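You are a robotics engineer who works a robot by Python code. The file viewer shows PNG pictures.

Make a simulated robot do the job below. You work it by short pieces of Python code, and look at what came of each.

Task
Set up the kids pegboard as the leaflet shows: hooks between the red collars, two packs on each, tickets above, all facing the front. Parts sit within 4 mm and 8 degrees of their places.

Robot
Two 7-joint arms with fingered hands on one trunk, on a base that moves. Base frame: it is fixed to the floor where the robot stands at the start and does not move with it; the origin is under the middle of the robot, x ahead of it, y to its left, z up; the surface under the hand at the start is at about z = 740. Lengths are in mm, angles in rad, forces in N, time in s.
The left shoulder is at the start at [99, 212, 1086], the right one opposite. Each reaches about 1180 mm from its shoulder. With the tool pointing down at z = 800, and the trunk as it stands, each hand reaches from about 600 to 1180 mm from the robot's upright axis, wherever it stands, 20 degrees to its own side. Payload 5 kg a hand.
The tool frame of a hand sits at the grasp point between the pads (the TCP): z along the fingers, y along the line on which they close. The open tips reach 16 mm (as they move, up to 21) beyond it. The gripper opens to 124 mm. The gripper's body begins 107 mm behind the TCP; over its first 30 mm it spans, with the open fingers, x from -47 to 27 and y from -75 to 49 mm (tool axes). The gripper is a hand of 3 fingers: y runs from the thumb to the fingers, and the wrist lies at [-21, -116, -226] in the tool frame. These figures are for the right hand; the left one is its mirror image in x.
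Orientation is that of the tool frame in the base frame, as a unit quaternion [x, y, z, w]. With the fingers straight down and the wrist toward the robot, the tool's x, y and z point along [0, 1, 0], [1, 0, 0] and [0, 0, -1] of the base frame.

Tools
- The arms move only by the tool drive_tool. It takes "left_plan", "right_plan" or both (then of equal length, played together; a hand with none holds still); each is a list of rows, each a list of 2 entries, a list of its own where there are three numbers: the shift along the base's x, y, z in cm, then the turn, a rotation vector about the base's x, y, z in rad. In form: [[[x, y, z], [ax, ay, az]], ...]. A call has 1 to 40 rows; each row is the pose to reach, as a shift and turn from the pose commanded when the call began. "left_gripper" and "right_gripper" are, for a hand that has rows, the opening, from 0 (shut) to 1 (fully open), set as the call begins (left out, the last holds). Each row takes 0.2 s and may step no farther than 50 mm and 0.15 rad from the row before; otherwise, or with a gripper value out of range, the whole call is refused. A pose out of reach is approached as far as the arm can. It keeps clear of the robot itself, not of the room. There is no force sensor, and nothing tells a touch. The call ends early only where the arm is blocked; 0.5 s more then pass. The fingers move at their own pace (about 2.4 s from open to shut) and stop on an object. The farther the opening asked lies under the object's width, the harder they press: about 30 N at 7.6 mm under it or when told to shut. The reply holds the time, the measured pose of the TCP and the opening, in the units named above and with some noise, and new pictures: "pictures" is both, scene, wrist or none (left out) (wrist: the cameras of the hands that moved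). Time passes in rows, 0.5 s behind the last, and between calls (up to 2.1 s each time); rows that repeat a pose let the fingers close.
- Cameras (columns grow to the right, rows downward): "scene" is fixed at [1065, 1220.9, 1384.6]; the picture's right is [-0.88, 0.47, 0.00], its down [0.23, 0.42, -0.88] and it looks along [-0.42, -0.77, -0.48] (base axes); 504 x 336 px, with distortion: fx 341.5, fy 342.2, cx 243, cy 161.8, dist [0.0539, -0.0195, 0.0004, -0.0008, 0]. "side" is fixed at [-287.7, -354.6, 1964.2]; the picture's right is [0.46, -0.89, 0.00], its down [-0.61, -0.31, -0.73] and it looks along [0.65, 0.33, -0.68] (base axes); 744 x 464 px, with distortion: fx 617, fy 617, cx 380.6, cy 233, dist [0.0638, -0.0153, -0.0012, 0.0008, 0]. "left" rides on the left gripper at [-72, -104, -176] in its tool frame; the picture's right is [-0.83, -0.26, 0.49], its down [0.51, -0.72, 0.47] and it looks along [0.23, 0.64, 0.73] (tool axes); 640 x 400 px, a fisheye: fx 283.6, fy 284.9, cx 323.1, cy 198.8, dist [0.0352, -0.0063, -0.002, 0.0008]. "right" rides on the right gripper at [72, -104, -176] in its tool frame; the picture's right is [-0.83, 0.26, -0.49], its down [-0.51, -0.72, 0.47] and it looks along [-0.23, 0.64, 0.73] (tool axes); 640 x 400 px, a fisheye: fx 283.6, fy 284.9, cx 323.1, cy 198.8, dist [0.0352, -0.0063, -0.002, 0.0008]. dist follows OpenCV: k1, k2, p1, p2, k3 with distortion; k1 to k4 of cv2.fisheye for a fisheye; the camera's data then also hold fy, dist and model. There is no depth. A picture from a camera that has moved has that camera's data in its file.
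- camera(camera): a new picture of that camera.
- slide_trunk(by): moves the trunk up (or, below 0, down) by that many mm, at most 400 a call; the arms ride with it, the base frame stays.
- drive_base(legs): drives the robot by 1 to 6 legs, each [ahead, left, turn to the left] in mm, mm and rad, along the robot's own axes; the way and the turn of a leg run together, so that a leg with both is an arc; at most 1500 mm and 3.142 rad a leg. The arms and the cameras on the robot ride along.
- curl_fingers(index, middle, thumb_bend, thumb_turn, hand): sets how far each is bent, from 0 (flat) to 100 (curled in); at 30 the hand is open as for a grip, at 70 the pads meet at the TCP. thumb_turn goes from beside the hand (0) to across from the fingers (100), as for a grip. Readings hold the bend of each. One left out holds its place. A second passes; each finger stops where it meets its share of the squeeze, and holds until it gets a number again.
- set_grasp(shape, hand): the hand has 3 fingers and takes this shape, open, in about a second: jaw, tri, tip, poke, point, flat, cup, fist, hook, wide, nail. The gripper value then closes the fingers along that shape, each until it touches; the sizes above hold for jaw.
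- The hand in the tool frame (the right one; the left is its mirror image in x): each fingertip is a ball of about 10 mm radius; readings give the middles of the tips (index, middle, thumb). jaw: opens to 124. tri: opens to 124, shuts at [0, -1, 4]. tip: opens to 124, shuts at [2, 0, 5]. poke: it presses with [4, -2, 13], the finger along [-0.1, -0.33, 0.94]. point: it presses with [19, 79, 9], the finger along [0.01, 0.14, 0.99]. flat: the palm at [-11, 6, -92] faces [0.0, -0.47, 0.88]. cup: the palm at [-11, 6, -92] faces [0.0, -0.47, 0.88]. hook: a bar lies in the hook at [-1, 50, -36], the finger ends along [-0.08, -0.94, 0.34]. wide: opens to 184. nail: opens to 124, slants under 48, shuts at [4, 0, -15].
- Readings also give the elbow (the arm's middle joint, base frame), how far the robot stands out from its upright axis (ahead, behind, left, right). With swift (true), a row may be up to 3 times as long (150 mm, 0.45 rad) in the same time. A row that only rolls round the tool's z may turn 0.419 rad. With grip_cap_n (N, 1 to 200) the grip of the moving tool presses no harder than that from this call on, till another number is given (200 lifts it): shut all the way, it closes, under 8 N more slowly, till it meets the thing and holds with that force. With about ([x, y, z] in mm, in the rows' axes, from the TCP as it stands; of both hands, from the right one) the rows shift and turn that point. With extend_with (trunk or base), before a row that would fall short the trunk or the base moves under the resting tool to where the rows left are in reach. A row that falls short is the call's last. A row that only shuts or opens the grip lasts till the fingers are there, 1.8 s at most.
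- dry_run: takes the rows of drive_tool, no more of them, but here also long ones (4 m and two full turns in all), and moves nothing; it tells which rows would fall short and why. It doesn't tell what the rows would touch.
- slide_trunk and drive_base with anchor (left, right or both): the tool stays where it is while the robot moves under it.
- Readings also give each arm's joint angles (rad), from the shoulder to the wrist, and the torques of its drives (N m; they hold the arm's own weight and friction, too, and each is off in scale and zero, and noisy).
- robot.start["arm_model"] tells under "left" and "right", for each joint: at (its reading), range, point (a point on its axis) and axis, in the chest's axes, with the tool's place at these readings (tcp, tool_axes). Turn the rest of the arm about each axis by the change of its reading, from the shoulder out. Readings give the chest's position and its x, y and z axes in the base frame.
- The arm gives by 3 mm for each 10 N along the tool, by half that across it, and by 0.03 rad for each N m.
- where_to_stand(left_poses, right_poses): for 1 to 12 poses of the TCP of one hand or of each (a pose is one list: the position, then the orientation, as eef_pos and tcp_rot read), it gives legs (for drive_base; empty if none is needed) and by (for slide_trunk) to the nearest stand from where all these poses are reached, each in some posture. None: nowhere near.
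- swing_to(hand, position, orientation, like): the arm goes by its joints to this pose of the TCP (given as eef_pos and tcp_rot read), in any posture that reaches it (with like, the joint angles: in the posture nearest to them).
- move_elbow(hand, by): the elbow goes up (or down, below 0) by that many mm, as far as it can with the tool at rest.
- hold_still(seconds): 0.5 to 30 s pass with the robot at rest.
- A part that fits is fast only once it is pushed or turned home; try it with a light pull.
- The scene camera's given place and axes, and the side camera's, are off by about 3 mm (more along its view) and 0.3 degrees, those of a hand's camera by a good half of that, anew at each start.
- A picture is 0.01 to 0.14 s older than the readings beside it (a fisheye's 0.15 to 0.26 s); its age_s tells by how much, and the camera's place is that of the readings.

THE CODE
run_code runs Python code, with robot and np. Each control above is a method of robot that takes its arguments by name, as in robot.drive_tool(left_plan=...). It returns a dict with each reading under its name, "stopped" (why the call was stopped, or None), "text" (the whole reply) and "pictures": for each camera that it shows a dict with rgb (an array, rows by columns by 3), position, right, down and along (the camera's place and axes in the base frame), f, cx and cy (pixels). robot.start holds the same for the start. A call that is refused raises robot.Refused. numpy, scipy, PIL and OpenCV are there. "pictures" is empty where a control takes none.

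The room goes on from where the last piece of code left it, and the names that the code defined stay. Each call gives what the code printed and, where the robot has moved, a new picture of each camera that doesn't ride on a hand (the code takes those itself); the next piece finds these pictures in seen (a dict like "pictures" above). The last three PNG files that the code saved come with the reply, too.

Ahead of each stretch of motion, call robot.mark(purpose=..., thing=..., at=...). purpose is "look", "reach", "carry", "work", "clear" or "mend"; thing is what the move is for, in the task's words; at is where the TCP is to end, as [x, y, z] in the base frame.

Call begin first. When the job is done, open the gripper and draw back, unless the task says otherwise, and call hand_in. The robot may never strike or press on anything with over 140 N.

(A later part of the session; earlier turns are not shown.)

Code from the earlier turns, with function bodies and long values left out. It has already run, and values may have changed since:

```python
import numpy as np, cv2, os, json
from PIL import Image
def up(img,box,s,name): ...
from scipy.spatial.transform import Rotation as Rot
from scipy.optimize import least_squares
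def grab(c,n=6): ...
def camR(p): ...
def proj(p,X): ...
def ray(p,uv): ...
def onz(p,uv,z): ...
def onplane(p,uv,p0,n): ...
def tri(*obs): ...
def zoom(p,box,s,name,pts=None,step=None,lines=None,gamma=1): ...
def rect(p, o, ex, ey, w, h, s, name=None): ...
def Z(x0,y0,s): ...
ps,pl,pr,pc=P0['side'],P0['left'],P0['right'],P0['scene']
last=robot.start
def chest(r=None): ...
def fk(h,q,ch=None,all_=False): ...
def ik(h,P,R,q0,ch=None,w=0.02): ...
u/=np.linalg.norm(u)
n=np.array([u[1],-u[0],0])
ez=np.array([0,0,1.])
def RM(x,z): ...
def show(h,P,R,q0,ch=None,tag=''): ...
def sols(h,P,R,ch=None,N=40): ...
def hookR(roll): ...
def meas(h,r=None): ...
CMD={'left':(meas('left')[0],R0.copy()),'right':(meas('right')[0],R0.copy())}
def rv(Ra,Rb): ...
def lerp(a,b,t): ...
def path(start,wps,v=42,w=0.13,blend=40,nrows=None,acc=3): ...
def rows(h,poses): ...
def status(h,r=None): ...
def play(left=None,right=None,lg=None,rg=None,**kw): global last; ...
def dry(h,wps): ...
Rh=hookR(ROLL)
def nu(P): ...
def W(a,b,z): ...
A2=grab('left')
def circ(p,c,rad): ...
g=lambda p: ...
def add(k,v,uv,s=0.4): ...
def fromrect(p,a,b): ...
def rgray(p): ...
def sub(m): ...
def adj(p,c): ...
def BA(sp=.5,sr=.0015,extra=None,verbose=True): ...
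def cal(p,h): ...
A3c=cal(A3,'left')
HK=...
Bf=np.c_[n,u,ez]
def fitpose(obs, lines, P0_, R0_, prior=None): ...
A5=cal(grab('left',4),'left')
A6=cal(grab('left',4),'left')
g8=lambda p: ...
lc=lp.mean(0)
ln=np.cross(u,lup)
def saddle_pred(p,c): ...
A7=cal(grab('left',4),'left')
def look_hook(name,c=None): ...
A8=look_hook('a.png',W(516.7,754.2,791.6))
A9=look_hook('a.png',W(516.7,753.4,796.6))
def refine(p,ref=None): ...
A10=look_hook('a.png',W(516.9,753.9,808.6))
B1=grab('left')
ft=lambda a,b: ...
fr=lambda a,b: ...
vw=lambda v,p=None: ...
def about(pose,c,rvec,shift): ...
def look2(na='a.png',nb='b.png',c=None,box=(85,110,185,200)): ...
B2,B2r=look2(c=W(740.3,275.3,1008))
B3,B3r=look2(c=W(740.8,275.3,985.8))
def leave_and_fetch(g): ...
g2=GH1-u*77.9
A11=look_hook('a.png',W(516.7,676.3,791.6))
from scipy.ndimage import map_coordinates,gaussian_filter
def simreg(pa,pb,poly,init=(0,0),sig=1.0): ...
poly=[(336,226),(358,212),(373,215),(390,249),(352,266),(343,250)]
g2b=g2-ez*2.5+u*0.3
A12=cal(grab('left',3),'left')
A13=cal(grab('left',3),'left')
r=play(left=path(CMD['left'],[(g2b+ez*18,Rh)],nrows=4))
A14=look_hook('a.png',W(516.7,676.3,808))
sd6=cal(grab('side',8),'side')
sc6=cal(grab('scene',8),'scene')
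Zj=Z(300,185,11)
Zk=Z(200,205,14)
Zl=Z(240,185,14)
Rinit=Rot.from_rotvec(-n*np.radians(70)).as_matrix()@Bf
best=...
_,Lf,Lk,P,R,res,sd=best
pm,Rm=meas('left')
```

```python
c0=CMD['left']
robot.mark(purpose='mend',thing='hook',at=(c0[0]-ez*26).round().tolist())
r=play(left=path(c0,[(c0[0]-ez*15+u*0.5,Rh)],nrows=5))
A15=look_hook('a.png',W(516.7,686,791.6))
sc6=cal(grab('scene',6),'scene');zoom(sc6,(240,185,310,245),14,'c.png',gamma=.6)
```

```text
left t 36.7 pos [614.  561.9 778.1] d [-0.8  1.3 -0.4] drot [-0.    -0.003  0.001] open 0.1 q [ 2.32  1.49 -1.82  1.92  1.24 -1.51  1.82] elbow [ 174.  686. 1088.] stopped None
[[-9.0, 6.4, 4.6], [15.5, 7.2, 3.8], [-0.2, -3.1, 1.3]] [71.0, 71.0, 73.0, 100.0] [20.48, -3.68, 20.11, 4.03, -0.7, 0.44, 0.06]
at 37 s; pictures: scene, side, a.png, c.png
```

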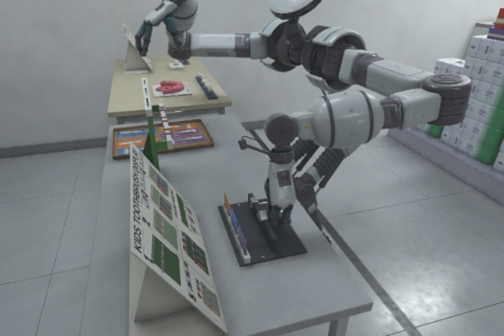

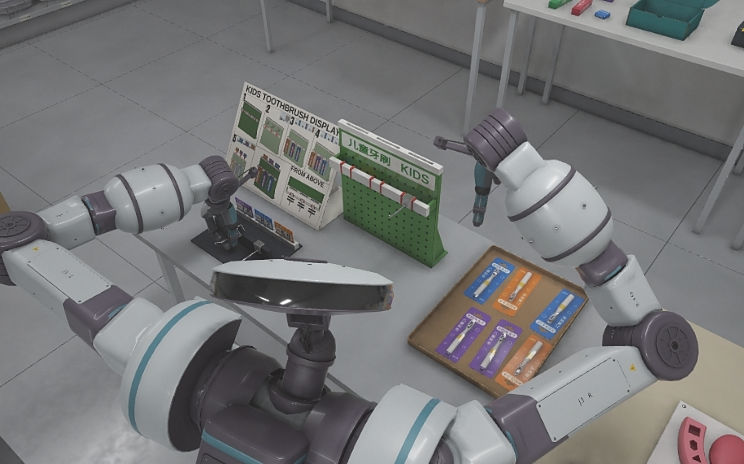

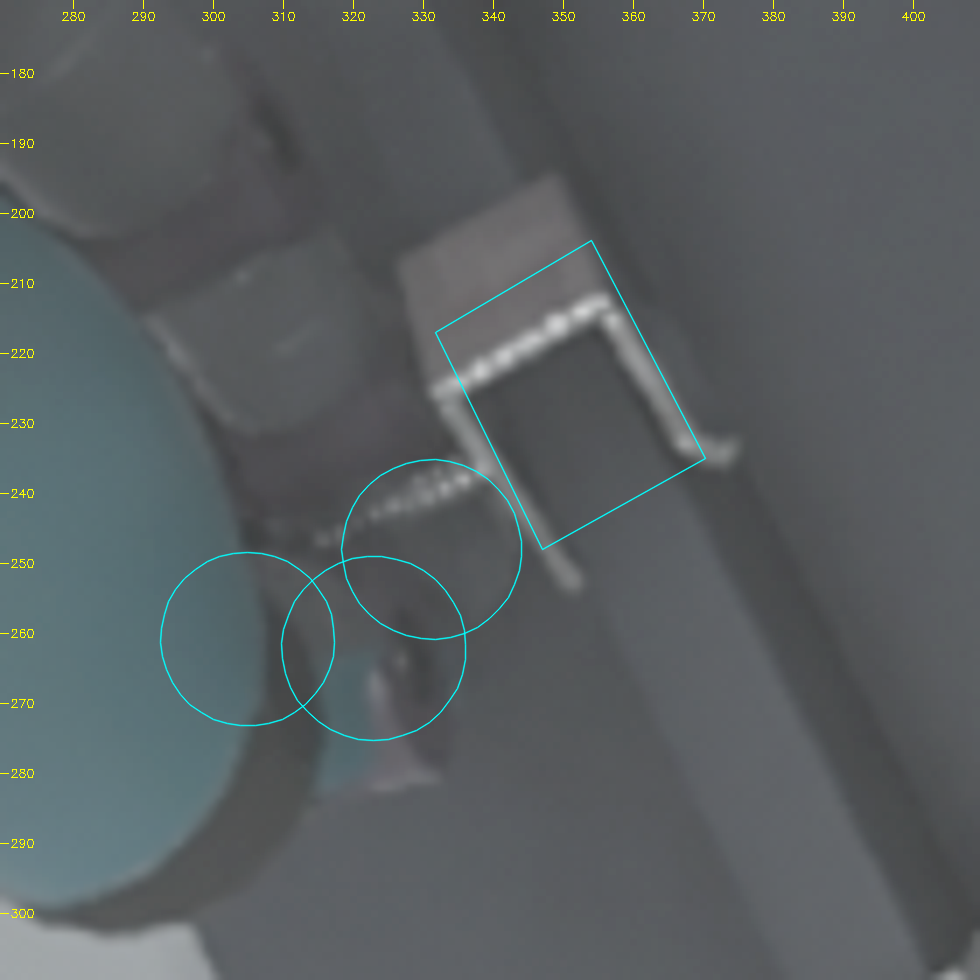

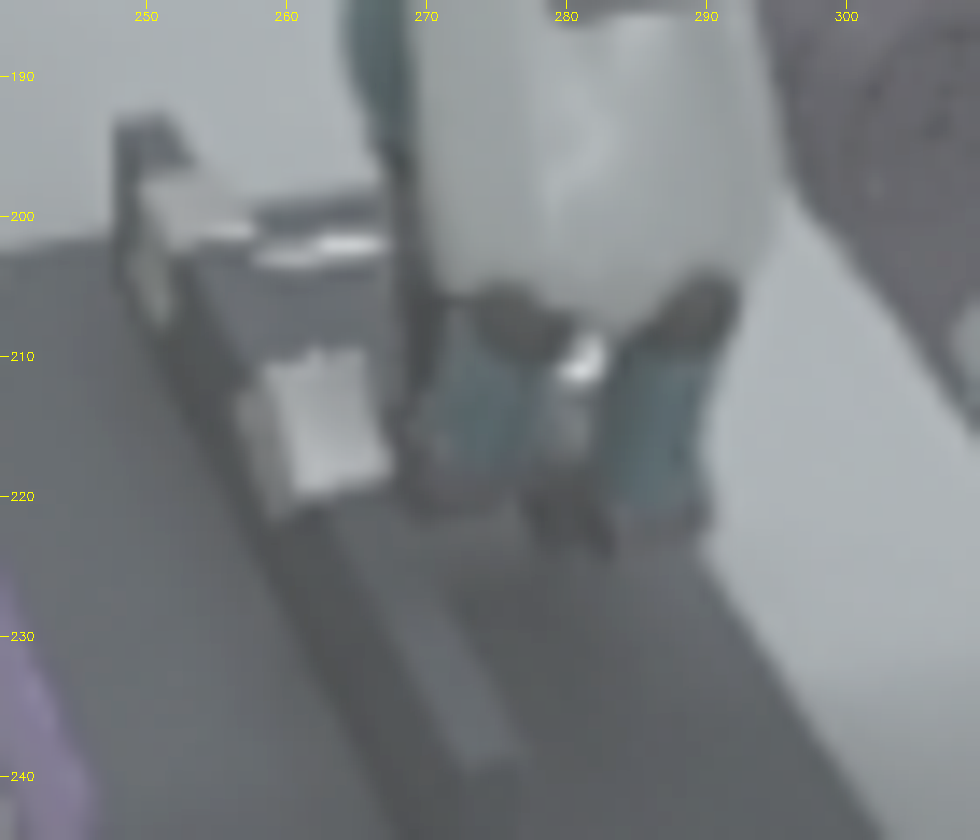

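```python
c0=CMD['left']
g2c=g2+u*13.3-ez*0.3
r=play(left=[c0,c0,c0]+path(c0,[(g2c-ez*5,Rh)],nrows=4)+[(g2c,Rh)],lg=0.2)
A16=look_hook('a.png',W(516.7,689.4,791.6));print(simreg(A7,A16,poly,(0,0)))
```

```text
left t 39.2 pos [615.7 574.4 777.6] d [-1.7  1.5 -0.1] drot [ 0.    -0.001 -0.003] open 24.9 q [ 2.31  1.49 -1.81  1.89  1.24 -1.5   1.79] elbow [ 172.  688. 1086.] stopped None
[[-8.8, 22.0, 5.4], [16.2, 21.9, 4.9], [-0.2, -23.3, 3.2]] [62.0, 62.0, 62.0, 100.0] [20.82, -2.76, 19.14, 3.3, -0.64, 0.23, 0.1]
(array([ 2.085,  8.642,  0.026,  0.027, -0.024,  0.806]), np.float64(1.3))
at 39 s; pictures: scene, side, a.png
```

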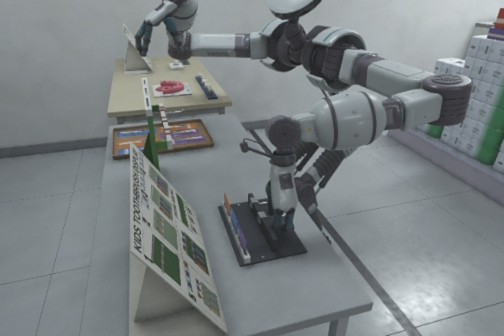

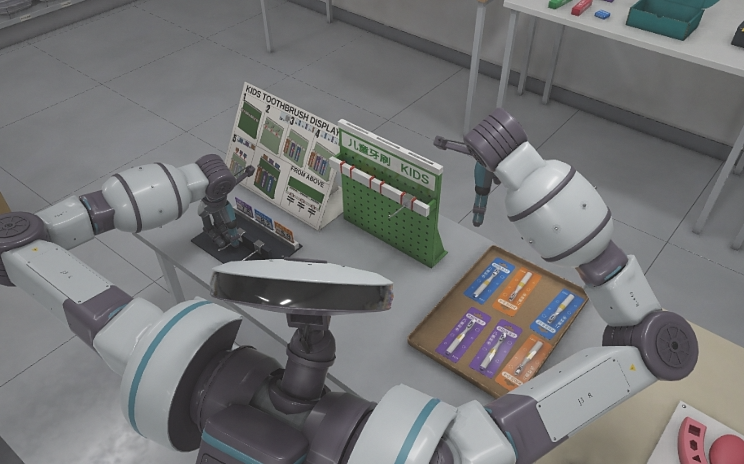

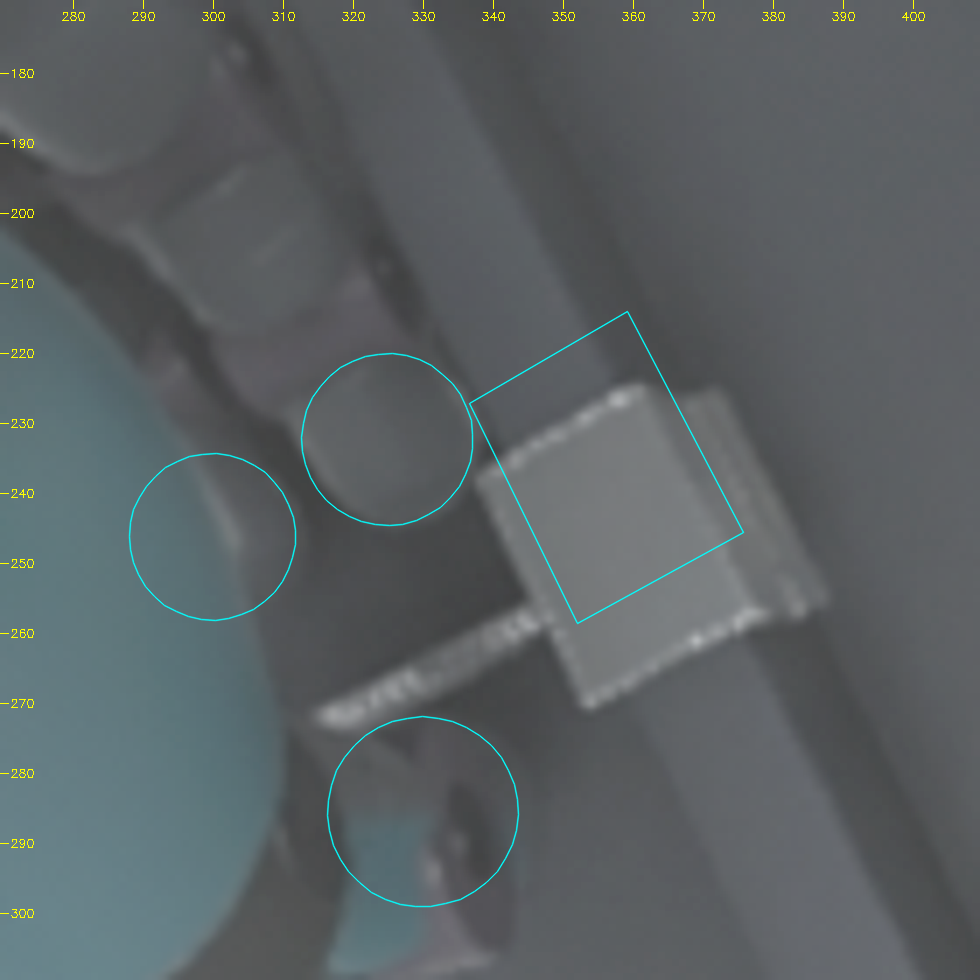

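```python
def toolcam(p,h='left'):
    # the same picture with the camera's pose given in the tool frame
    sx=-1 if h=='left' else 1
    q=dict(p);q.update(TC[h]);return q
TC={}
for h,p in [('left',pl),('right',pr)]:
    pm_,Rm_=meas(h,robot.start);q=cal(p,h)
    TC[h]=dict(position=Rm_.T@(q['position']-pm_),right=Rm_.T@q['right'],down=Rm_.T@q['down'],along=Rm_.T@q['along'])
print(TC)
Rht=Rh.T@Bf  # hook axes in the tool frame
a7=toolcam(A7);Zm=Z(270,170,7)
P7,_,res,_=fitpose([(a7,HK[k],Zm(*p),.4) for k,p in dict(FL=(468,421),BL=(622,326),BR=(745,550),FR=(578,645)).items()],[],np.array([-34,5,-12.]),Rht,prior=[50,50,50,.002,.002,.02])
print(P7,res.round(1))
aa,bb=np.meshgrid(np.arange(-9,10,.4),np.arange(-15,15.1,.4));M1=np.c_[aa.ravel(),bb.ravel(),0*aa.ravel()]
aa,bb=np.meshgrid(np.arange(10.5,14,.4),np.arange(-15,15.1,.4));M2=np.c_[aa.ravel(),bb.ravel(),-22+0*aa.ravel()]
aa,bb=np.meshgrid(np.arange(-12,-9,.4),np.arange(-15,-4,.4));M3=np.c_[aa.ravel(),bb.ravel(),0*aa.ravel()]
MM=np.vstack([M1,M2,M3])
def samp(p,uv,sig=1.0): return map_coordinates(gaussian_filter(g8(p).astype(float),sig),[uv[:,1],uv[:,0]],order=1)
T7=samp(A7,proj(a7,P7+MM@Rht.T))
def hookpos(p,init=(0,0,0)):
    q=toolcam(p);im=gaussian_filter(g8(p).astype(float),1.0)
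    def f(x):
        R=Rht@Rot.from_rotvec([0,0,x[3]]).as_matrix();uv=proj(q,P7+Rht@x[:3]+MM@R.T)
        return map_coordinates(im,[uv[:,1],uv[:,0]],order=1)*(1+x[4])+x[5]-T7
    s=least_squares(f,[*init,0,0,0],x_scale=[1,1,3,.02,.1,10],loss='soft_l1',f_scale=3)
    rod=P7+Rht@(s.x[:3]+[-34,0,-17.7])
    return 'hook shift n,u,z',s.x[:3].round(1),'yaw',round(s.x[3],3),'rod in tool',rod.round(1),round(np.median(abs(s.fun)),1)
for k,p,i in [('A3 pre (A2)',A2,(3,0,-4)),('A5 slip',A5,(2,0,-2)),('A7',A7,(0,0,0)),('A8 ok',A8,(0,0,0)),('A9',A9,(0,0,-2)),('A10',A10,(0,0,-2)),('A11',A11,(0,2,-2)),('A12',A12,(-1,1,0)),('A13 in',A13,(-1,1,0)),('A16',A16,(-1,-6,0))]: print(k,*hookpos(p,i))
```

```text
{'left': {'position': array([ -72.82568498, -103.72677894, -176.17293796]), 'right': array([-0.8307395 , -0.26398896,  0.49008338]), 'down': array([ 0.50760515, -0.72062473,  0.47226795]), 'along': array([0.22849267, 0.64110049, 0.73265358])}, 'right': {'position': array([  70.52061983, -105.73145806, -178.49102516]), 'right': array([-0.83200079,  0.25940885, -0.49038938]), 'down': array([-0.50382676, -0.72334046,  0.47216224]), 'along': array([-0.23223541,  0.63991064,  0.73251695])}}
[-33.87666149  -6.88246536 -13.0549934 ] [-0.9  0.1  1.   0.3 -0.1  0.1 -0.  -0.5  0.  -0.2 -0.  -0.  -0.1 -0.6]
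A3 pre (A2) hook shift n,u,z [ 3.  -0.3 -6.2] yaw -0.022 rod in tool [-2.9  1.   9.5] 0.9
A5 slip hook shift n,u,z [ 2.5  1.  -2.5] yaw 0.008 rod in tool [-2.4  1.   5.6] 1.2
A7 hook shift n,u,z [0. 0. 0.] yaw 0.0 rod in tool [ 0.1 -0.8  3.6] 0.0
A8 ok hook shift n,u,z [-0.  -1.1 -1.5] yaw -0.009 rod in tool [ 0.2 -1.3  5.3] 1.0
A9 hook shift n,u,z [ 0.2  0.4 -3.5] yaw 0.003 rod in tool [-0.1  0.8  6.7] 1.1
A10 hook shift n,u,z [ 0.3  0.  -4.4] yaw -0.003 rod in tool [-0.2  0.7  7.7] 1.1
A11 hook shift n,u,z [-0.6  2.4 -2.3] yaw -0.018 rod in tool [0.7 2.2 4.9] 0.9
A12 hook shift n,u,z [-1.2  1.6  1.2] yaw -0.026 rod in tool [1.4 0.3 1.8] 0.8
A13 in hook shift n,u,z [-0.9  1.1 -0.2] yaw -0.008 rod in tool [1.1 0.3 3.4] 1.0
A16 hook shift n,u,z [-1.  -6.2  2.4] yaw -0.026 rod in tool [ 1.1 -7.4  3.5] 1.2
at 39 s; pictures: none, as the robot has not moved
```

```python
c0=CMD['left']
d=Rh@np.array([1.0,-6.4,-0.7])
robot.mark(purpose='reach',thing='hook',at=(c0[0]+d).round().tolist())
r=play(left=path(c0,[(c0[0]+d,Rh)],nrows=2))
A17=cal(grab('left',4),'left');print(*hookpos(A17))
```

```text
left t 40.0 pos [614.9 568.8 780.3] d [-0.3  1.4 -0.3] drot [ 0.    -0.001 -0.003] open 24.9 q [ 2.31  1.49 -1.81  1.91  1.25 -1.51  1.8 ] elbow [ 170.  683. 1085.] stopped None
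hook shift n,u,z [-0.6 -1.1 -5.7] yaw -0.016 rod in tool [0.7 0.1 9.3] 1.0
at 40 s; pictures: scene, side
```

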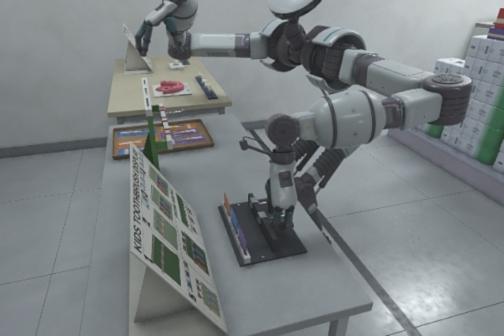

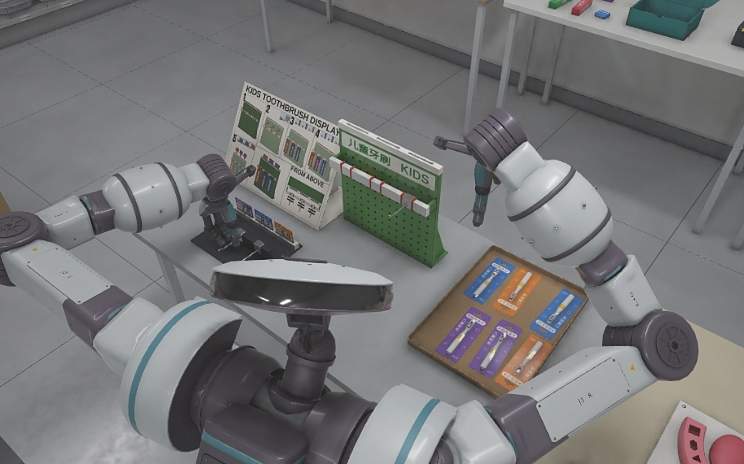

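```python
def mkref(p):
    mask=np.full((400,640),255,np.uint8)
    cv2.fillPoly(mask,[np.array([(0,150),(250,100),(340,170),(405,190),(405,285),(360,330),(200,400),(0,400)])],0)
    mask[cv2.dilate((g8(p)<8).astype(np.uint8),np.ones((25,25)))>0]=0
    f=cv2.goodFeaturesToTrack(g8(p),200,0.015,7,mask=mask);X=[];I=[]
    for i,(a,b) in enumerate(f[:,0]):
        L_=onplane(p,(a,b),lc,ln);T_=onz(p,(a,b),785);S_=onz(p,(a,b),790)
        if a<270 and b<150: x=onz(p,(a,b),300)
        elif 750<L_[2]<1000 and 560<L_@u<965 and (L_-p['position'])@ray(p,(a,b))>0: x=L_
        elif 585<T_@n<610 and 540<T_@u<800: x=T_
        elif 435<S_@n<532 and 585<S_@u<625: x=S_
        elif 540<S_@n<560 and 540<S_@u<800: x=onz(p,(a,b),746)
        else: continue
        X.append(x);I.append(i)
    return p,f[I],np.array(X)
def relpose(ref,p):
    p0,f,X=ref
    init=proj(p,X).astype(np.float32)[:,None]
    f1,st,er=cv2.calcOpticalFlowPyrLK(g8(p0),g8(p),f,init.copy(),winSize=(15,15),maxLevel=1,flags=cv2.OPTFLOW_USE_INITIAL_FLOW)
    m=st[:,0]>0
    s=least_squares(lambda c:(proj(adj(p,c),X[m])-f1[:,0][m]).ravel(),np.zeros(6),loss='cauchy',f_scale=.3,x_scale=[1,1,1,.003,.003,.003])
    q=adj(p,s.x);tcp=lambda q:q['position']-camR(q).T@camR(TC['left'])@TC['left']['position']
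    return 'read',nu(tcp(p)),'true',nu(tcp(q)),m.sum(),np.median(abs(s.fun)).round(2)
ref=mkref(A11)
for k,p in [('A11',A11),('A12',A12),('A13',A13),('A14',A14),('A15',A15),('A16',A16),('A17',A17),('A7',A7),('A8',A8)]: print(k,*relpose(ref,p))
ref=mkref(A7)
for k,p in [('A2',cal(A2,'left')),('A3',A3c),('A5',A5),('A6',A6),('A7',A7),('A8',A8),('A9',A9),('A10',A10),('A11',A11),('A17',A17)]: print(k,*relpose(ref,p))
zoom(A17,(270,170,410,310),7,'a.png',gamma=.65)
```

```text
A11 read [482.4 675.1 779.6] true [482.4 675.1 779.6] 153 0.0
A12 read [484.4 675.8 776.1] true [483.4 675.6 777.5] 153 0.07
A13 read [484.6 676.  775.6] true [482.9 675.5 778.7] 153 0.07
A14 read [482.2 675.5 793. ] true [482.2 675.2 794.7] 153 0.21
A15 read [482.3 677.8 779. ] true [482.6 675.9 781.1] 153 0.15
A16 read [482.4 689.4 779.4] true [482.8 689.1 775.9] 149 0.2
A17 read [483.1 684.5 781.1] true [482.1 684.3 782.4] 153 0.2
A7 read [483.2 756.3 778.3] true [482.  755.7 779.1] 93 1.68
A8 read [483.3 756.  778.8] true [482.  755.8 780.8] 96 1.6
A2 read [480.5 748.3 780.8] true [480.  749.6 784.2] 123 0.15
A3 read [480.1 748.1 775.4] true [481.4 748.4 778.7] 123 0.15
A5 read [480.4 754.8 778.5] true [480.9 756.2 780.9] 123 0.07
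A6 read [480.2 755.9 792.8] true [479.8 757.  795.9] 123 0.21
A7 read [483.2 756.3 778.3] true [483.2 756.3 778.3] 123 0.0
A8 read [483.3 756.  778.8] true [483.3 756.2 779.7] 123 0.06
A9 read [483.7 754.1 782.7] true [482.9 755.7 783.2] 123 0.09
A10 read [482.9 754.6 796. ] true [483.1 755.6 797.3] 123 0.25
A11 read [482.4 675.1 779.6] true [482.6 676.  779.8] 104 1.88
A17 read [483.1 684.5 781.1] true [482.9 684.8 781.2] 104 1.35
at 40 s; pictures: a.png
```

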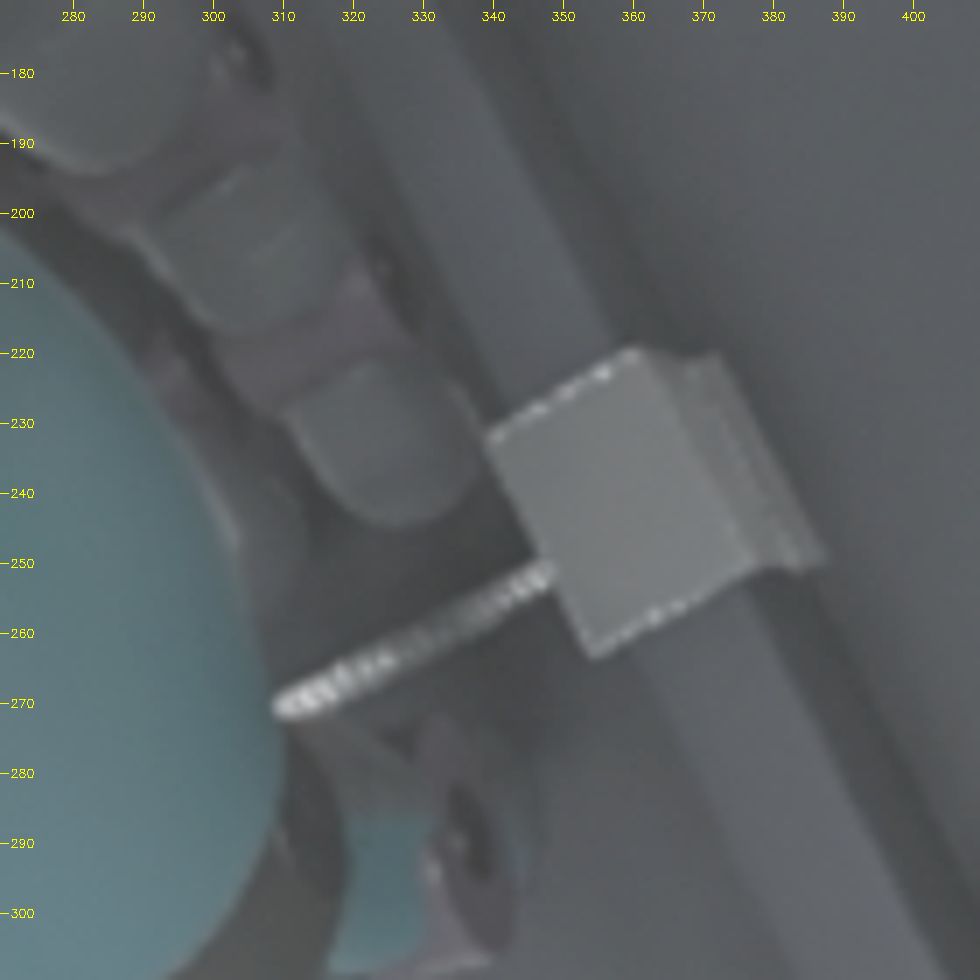

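```python
def settle(pp,start=None):
    a=pp[-2] if len(pp)>1 else start;b=pp[-1]
    return list(pp[:-1])+[lerp(a,b,.9),b]
c0=CMD['left']
d=Rh@np.array([0.3,0.5,3.6])
r=play(left=settle([(c0[0]+d,Rh)],c0))
A18=cal(grab('left',4),'left');print(*hookpos(A18));print(*relpose(mkref(A11),A18))
```

```text
left t 40.7 pos [614.9 567.  776.6] d [ 0.1  0.3 -0.4] drot [ 0.    -0.001 -0.003] open 24.9 q [ 2.31  1.49 -1.81  1.91  1.24 -1.51  1.8 ] elbow [ 173.  688. 1087.] stopped None
hook shift n,u,z [ 0.2 -0.  -1.9] yaw -0.016 rod in tool [-0.  -0.2  5.3] 0.9
read [482.8 683.2 776.4] true [481.6 682.9 780.2] 152 0.16
at 41 s; pictures: scene, side
```

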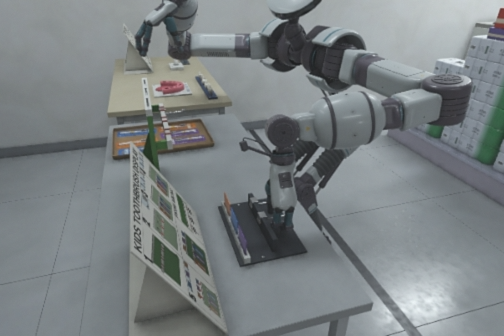

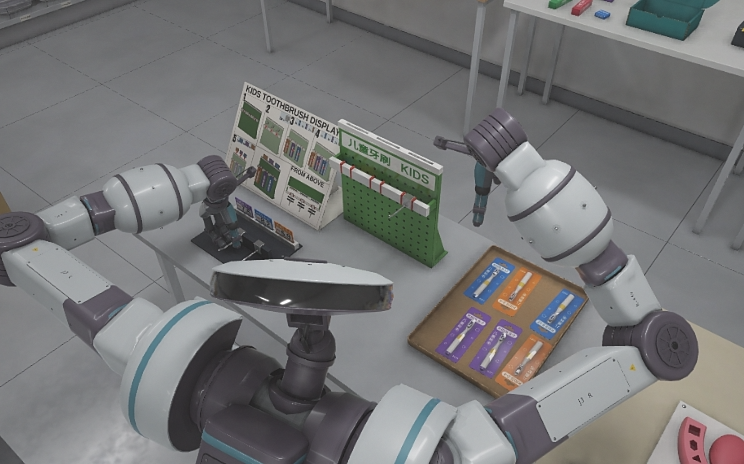

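```python
c0=CMD['left']
r=play(left=[(c0[0]+ez*0.6,Rh)],lg=0,grip_cap_n=11)
A19=cal(grab('left',4),'left');print(*hookpos(A19),r['left_fingertips'])
robot.mark(purpose='carry',thing='hook',at=W(705,378,974).round().tolist())
r=play(left=settle(path(CMD['left'],[(c0[0]+ez*9,Rh)],nrows=2)))
A20=look_hook('a.png');print(*hookpos(A20,(0,0,-3)))
```

```text
left t 42.4 pos [614.9 566.9 776.5] d [ 0.1  0.2 -1.1] drot [ 0.002 -0.001  0.001] open 0.0 q [ 2.31  1.49 -1.81  1.91  1.24 -1.51  1.8 ] elbow [ 173.  688. 1087.] stopped None
hook shift n,u,z [-0.  -0.9 -3.4] yaw -0.055 rod in tool [ 0.1 -0.4  7.1] 1.0 [[-8.7, 8.6, 4.7], [16.4, 9.3, 4.3], [-0.3, -11.2, 3.1]]
left t 43.3 pos [614.8 568.2 785.5] d [ 0.   1.5 -0.5] drot [ 0.002 -0.001  0.001] open 0.0 q [ 2.31  1.49 -1.8   1.91  1.25 -1.52  1.8 ] elbow [ 172.  686. 1090.] stopped None
[[-9.2, 7.6, 4.9], [15.1, 8.8, 3.8], [-0.3, -11.2, 3.1]] [70.0, 70.0, 69.0, 100.0] [21.76, -3.05, 20.02, 3.56, -0.65, 0.42, 0.07]
hook shift n,u,z [ 0.4 -1.  -3.4] yaw -0.055 rod in tool [-0.3 -0.6  7.1] 1.3
at 43 s; pictures: scene, side, a.png
```

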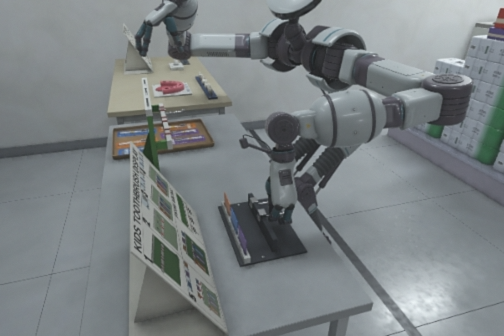

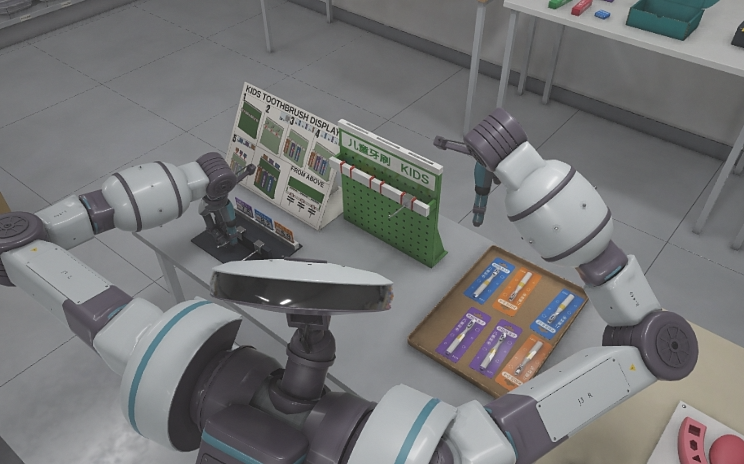

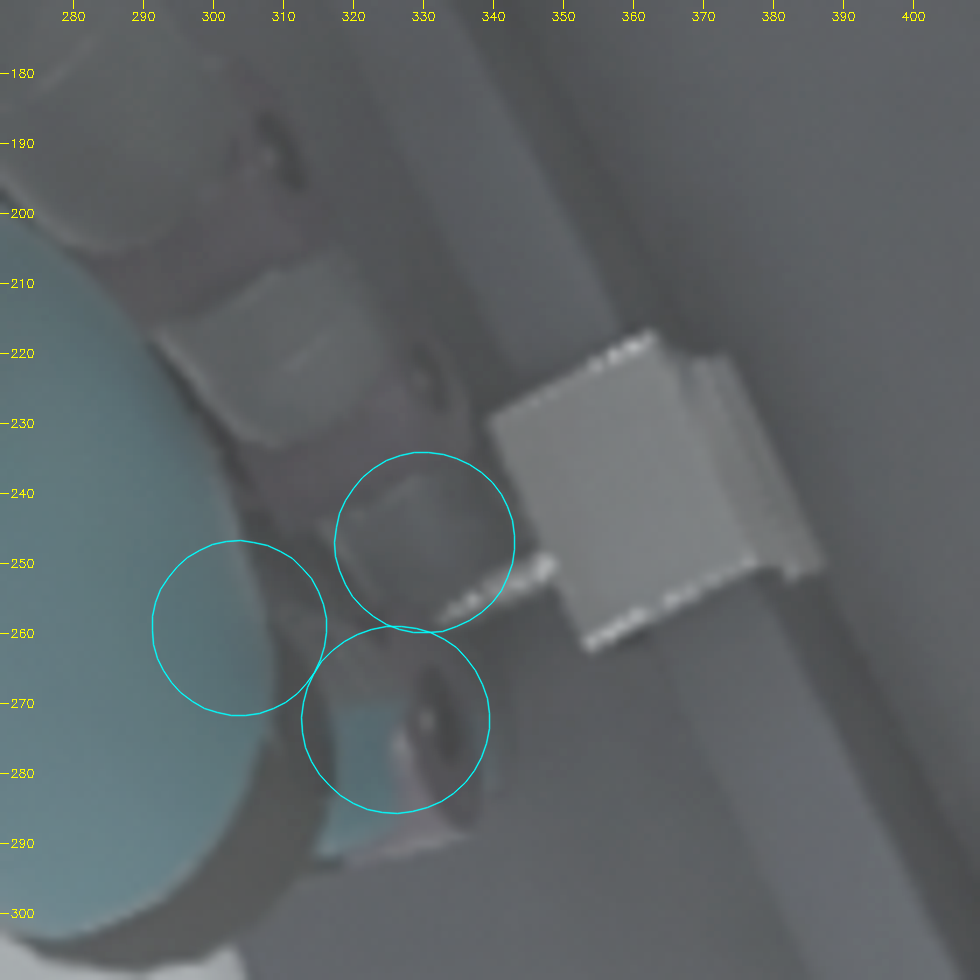

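```python
def carry_hook(uc):
    hov=W(706.5,uc+3.5,1015);c0=CMD['left']
    pp=[(c0[0]+ez*d,Rh) for d in (4,11,19)]
    pp+=path(pp[-1],[(c0[0]+ez*75,Rh),(W(600,max(520,uc+110),1025),Rh),(hov+ez*25,Rh),(hov,Rh)],v=36,blend=[40,120,22],acc=2)
    return play(left=settle(pp))
r=carry_hook(375)
C1,C1r=look2(box=(60,60,160,150))
print(*hookpos(C1,(0,0,-3)))
Image.fromarray(rect(C1,W(765,435,984),-u,-n,120,60,8)).save('c.png')
```

```text
left t 47.8 pos [ 769.5  221.7 1014.5] d [-0.8  0.4 -0.5] drot [-0.002 -0.001  0.001] open 0.0 q [ 2.54  0.77 -1.67  1.68  1.59 -1.87  2.22] elbow [ 448.  518. 1209.] stopped None
hook shift n,u,z [-21.6  18.1 -85.9] yaw -0.081 rod in tool [21.7 45.6 78.1] 5.6
at 48 s; pictures: scene, side, a.png, b.png, c.png
```

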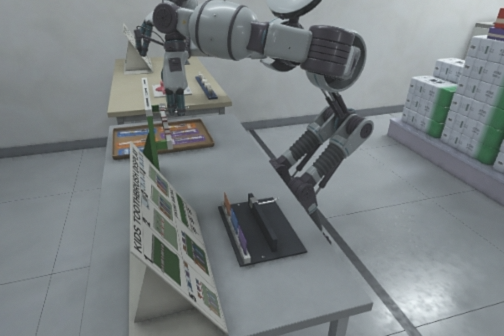

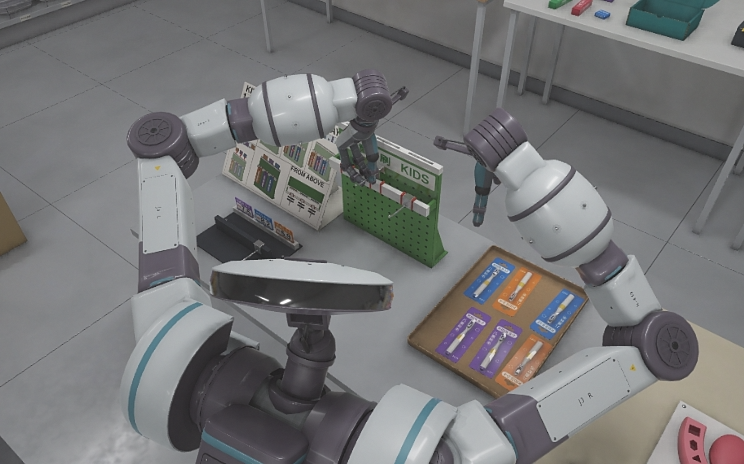

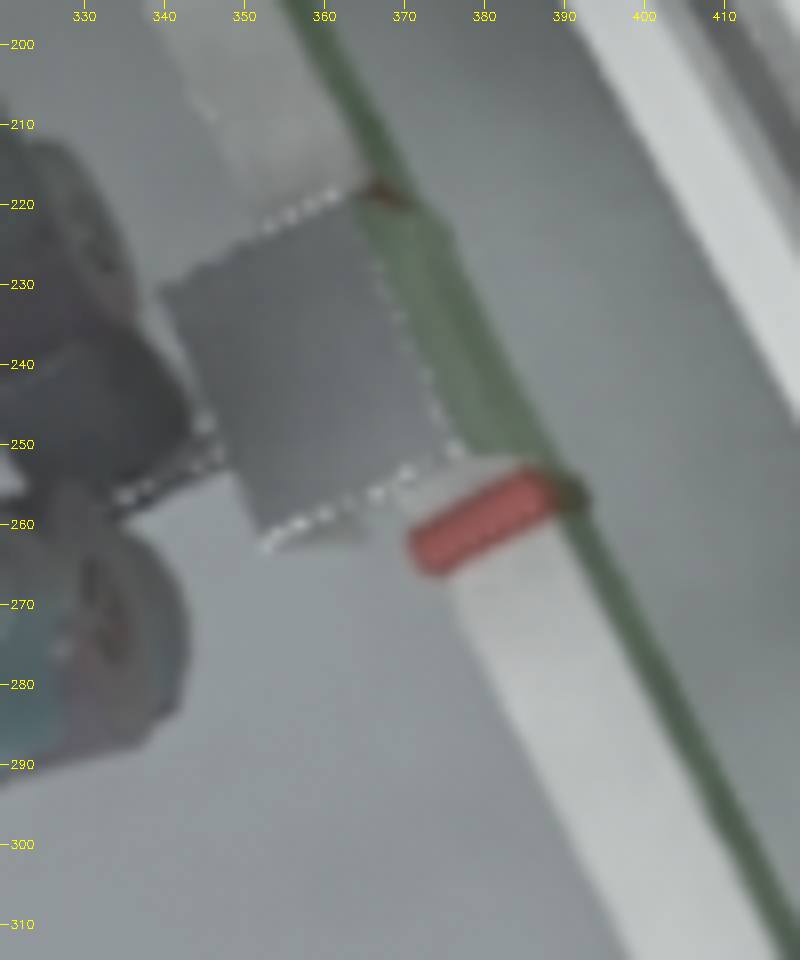

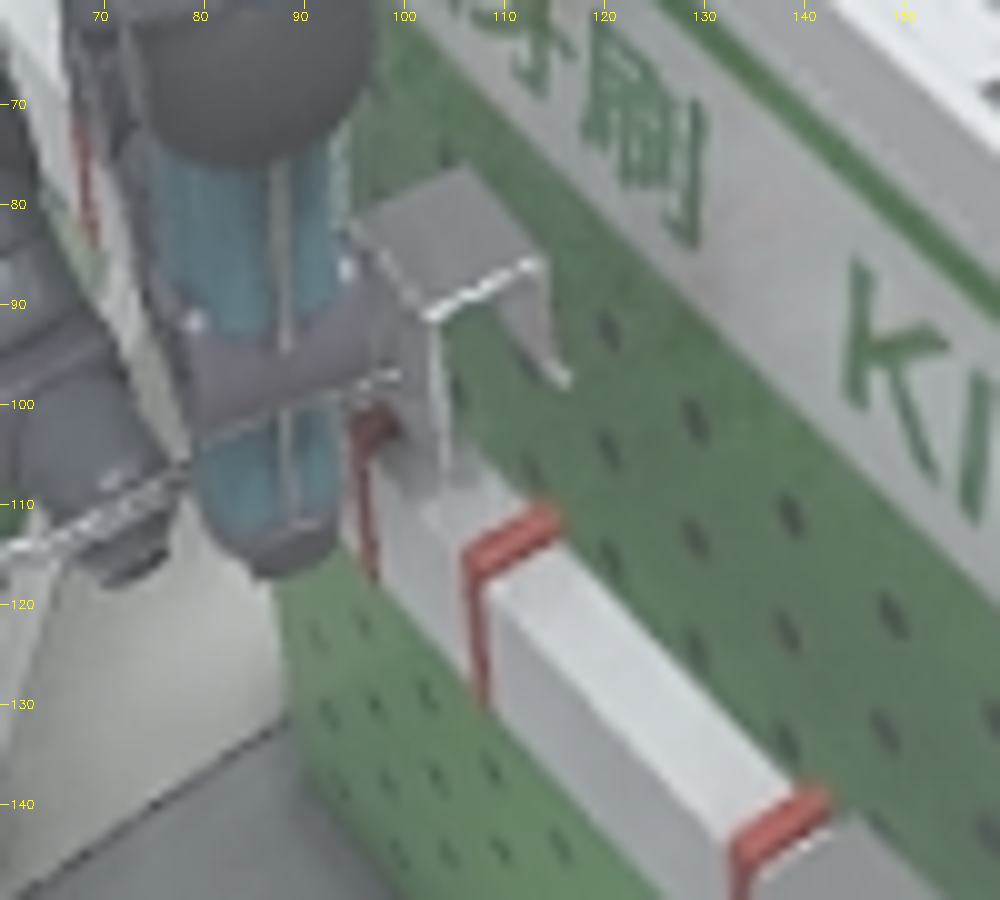

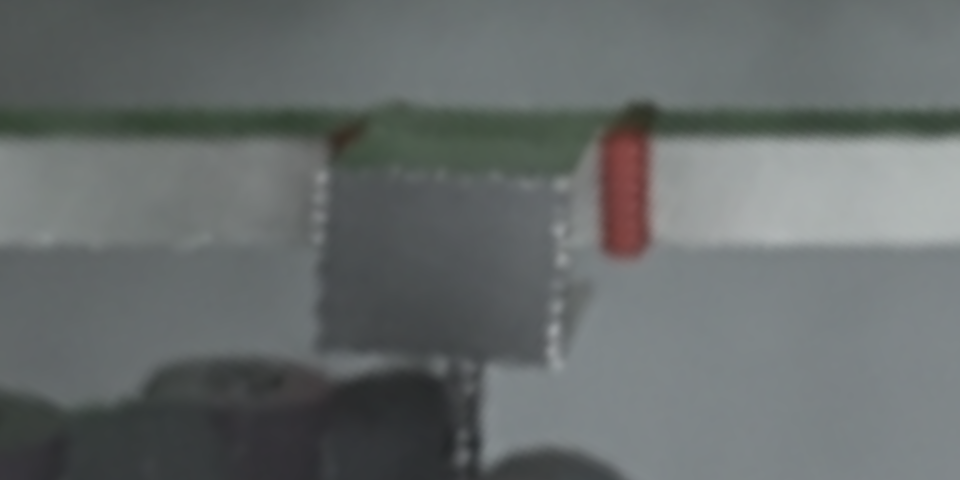

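```python
def shifted(p,d): q=dict(p);q['position']=p['position']+d;return q
Zn=Z(320,195,8);Zo=Z(60,60,10)
c1s=shifted(C1,W(-0.3,1.5,0))
obs=[(c1s,HK[k],Zn(*p),.4) for k,p in dict(FL=(156,290),BL=(350,184),BR=(466,452),FR=(262,552)).items()]+[(C1r,HK[k],Zo(*p),.4) for k,p in dict(FL=(351,229),BL=(464,167),BR=(544,260),FR=(428,321)).items()]+[(C1r,(-8.3,-12.4,-29),Zo(447,482),.7),(c1s,(-8.3,-12.4,-29),Zn(370,540),.7)]
P,R,res,sd=fitpose(obs,[(c1s,HK['root'],(-65,0,-16),Zn(*p),.7) for p in[(120,506),(220,459)]]+[(C1r,HK['root'],(-65,0,-16),Zo(20,548),.5)],W(741,375,1025),Bf)
rvh=np.degrees(Rot.from_matrix(Bf.T@R).as_rotvec())
print(nu(P),rvh.round(1),res.round(1),sd.round(2))
```

```text
[ 741.4  373.  1031.6] [-2.3 -0.2 -3.1] [ 0.  -1.6 -1.3  1.2 -0.1  0.9  1.3 -0.9 -0.6 -1.5  0.6  0.8  1.1  0.6
  0.1 -0.6  0.5 -0.3 -1.1  1.8 -0.9 -0.9  2.1] [0.12 0.15 0.33 0.01 0.01 0.01]
at 48 s; pictures: none, as the robot has not moved
```

```python
def strip(p,name):
    im=rect(p,W(810,550,1078.2),-u,-n,350,50,4);im2=rect(p,W(765,550,987),-u,-n,350,50,4)
    red=(im2[85:115,:,0].astype(float)-im2[85:115,:,1]).mean(0)
    out=[]
    for uc in [491.6,458.3,391.6,358.3,292,258.5]:
        i=int((550-uc)*4);seg=np.clip(red[i-30:i+30]-15,0,None)
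        out.append(round(550-(i-30+(seg*np.arange(60)).sum()/max(seg.sum(),1e-6))/4,1))
    print(name,'collars',out);return np.vstack([im,im2])
Image.fromarray(np.vstack([strip(p,k) for k,p in [('B1',cal(B1,'left')),('B2',B2),('B3',B3),('C1',C1)]])).save('a.png')
```

```text
B1 collars [np.float64(492.1), np.float64(458.5), np.float64(391.8), np.float64(358.2), np.float64(299.5), np.float64(257.8)]
B2 collars [np.float64(491.5), np.float64(458.3), np.float64(391.8), np.float64(358.4), np.float64(299.5), np.float64(258.0)]
B3 collars [np.float64(490.9), np.float64(457.6), np.float64(391.3), np.float64(358.1), np.float64(291.9), np.float64(258.4)]
C1 collars [np.float64(490.6), np.float64(457.2), np.float64(399.2), np.float64(356.6), np.float64(289.8), np.float64(256.0)]
at 48 s; pictures: a.png
```

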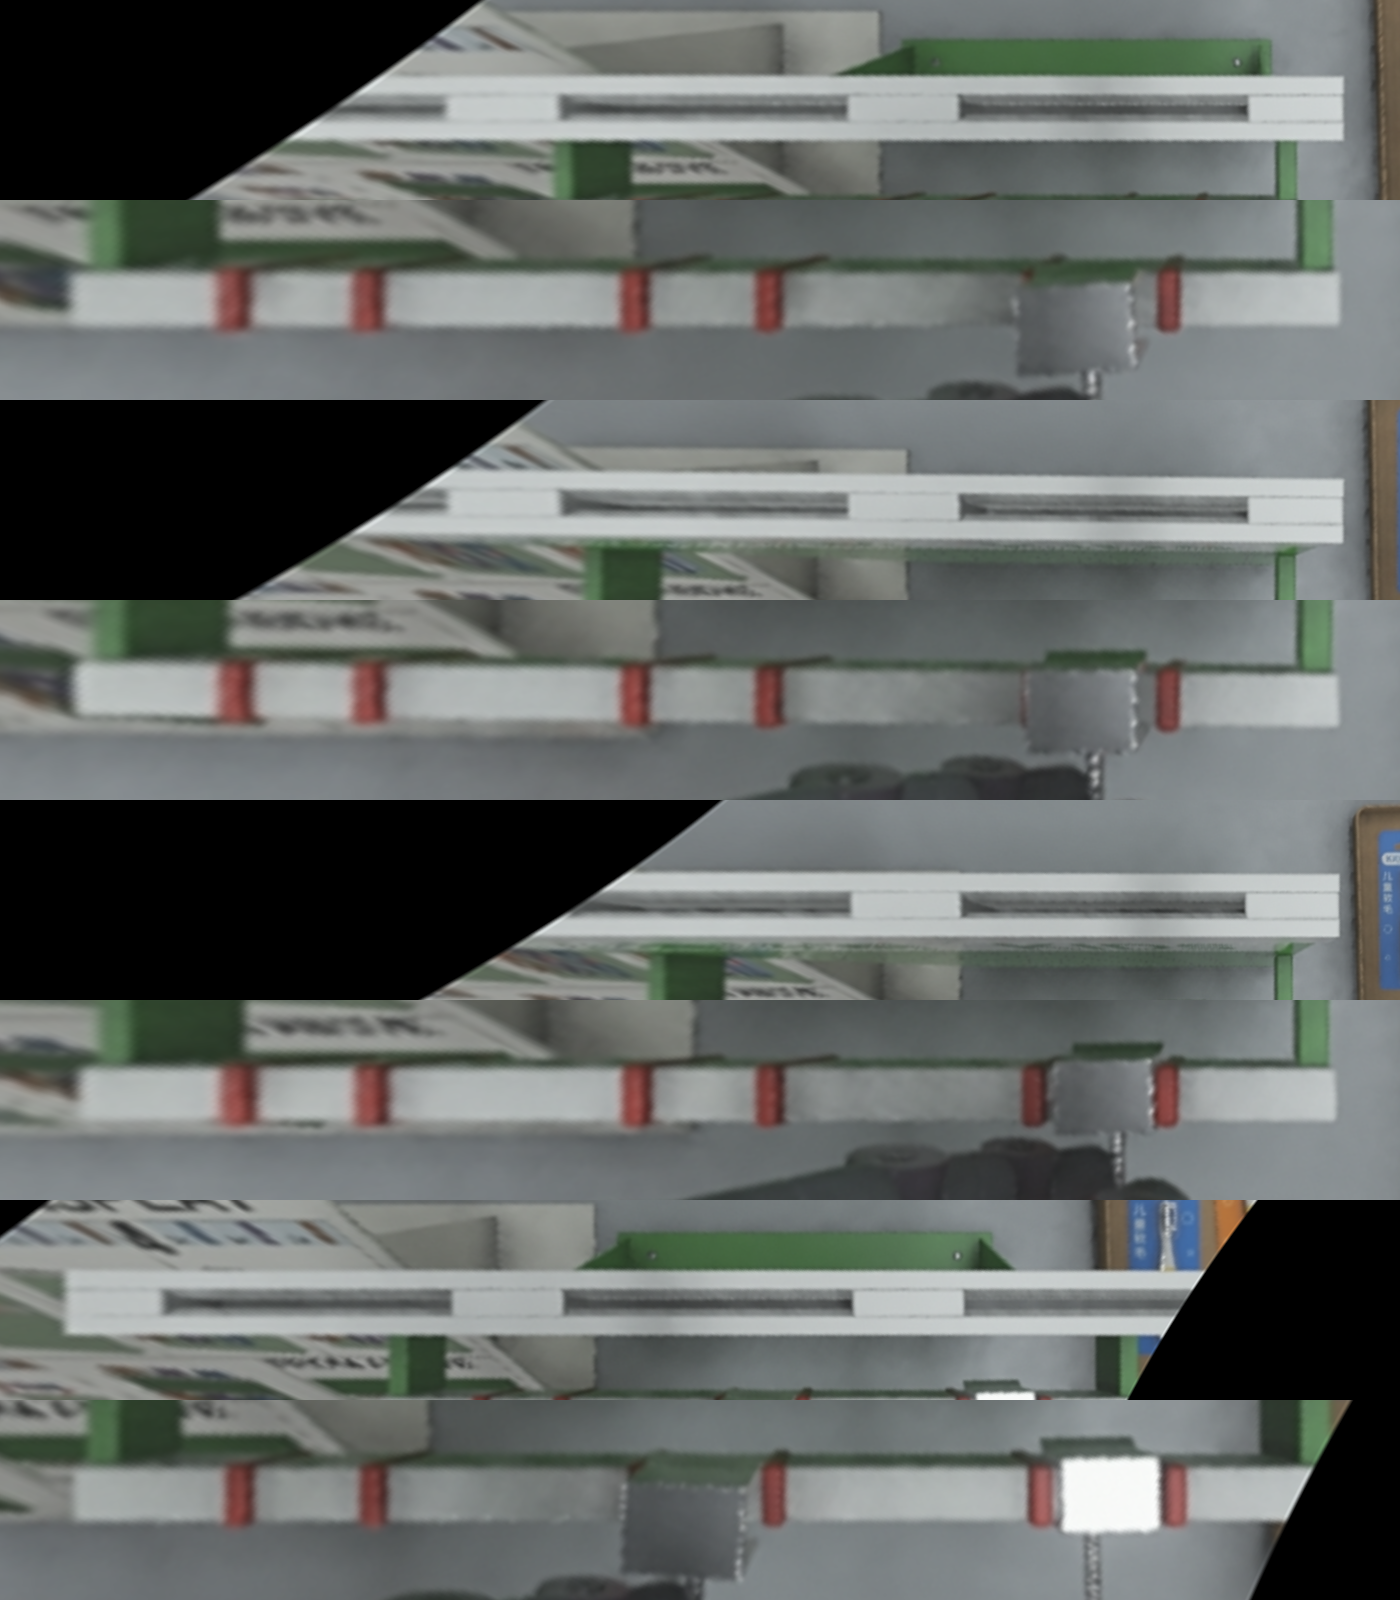

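```python
print(last['left_fingertips'])
def square_down(P,R,uc,ztop,nc=739.8):
    c0=CMD['left'];dcur=meas('left')[0]-c0[0]
    rvec=Rot.from_matrix(Bf@R.T).as_rotvec()
    t1=about(c0,P-dcur*.5,rvec,W(nc,uc,1019)-P)
    t2=(t1[0]+ez*(ztop-1019),t1[1])
    return play(left=settle(path(c0,[t1,t2],nrows=5,blend=2,acc=2)))
r=square_down(P,R,375,1006)
C2_,C2r=look2(c=W(739.8,375,1006),box=(60,60,160,150));print(last['left_fingertips'])
Image.fromarray(rect(C2_,W(765,435,984),-u,-n,120,60,8)).save('c.png')
```

```text
[[-9.2, 7.6, 4.9], [14.9, 8.6, 4.9], [-0.9, -12.6, 3.5]]
left t 49.1 pos [768.1 223.2 989.4] d [-0.6  0.7 -0.3] drot [-0.001 -0.005 -0.001] open 0.0 q [ 2.52  0.77 -1.69  1.71  1.56 -1.87  2.3 ] elbow [ 454.  516. 1199.] stopped None
[[-9.2, 7.6, 4.9], [14.9, 8.6, 4.9], [-0.9, -12.6, 3.5]]
at 49 s; pictures: scene, side, a.png, b.png, c.png
```

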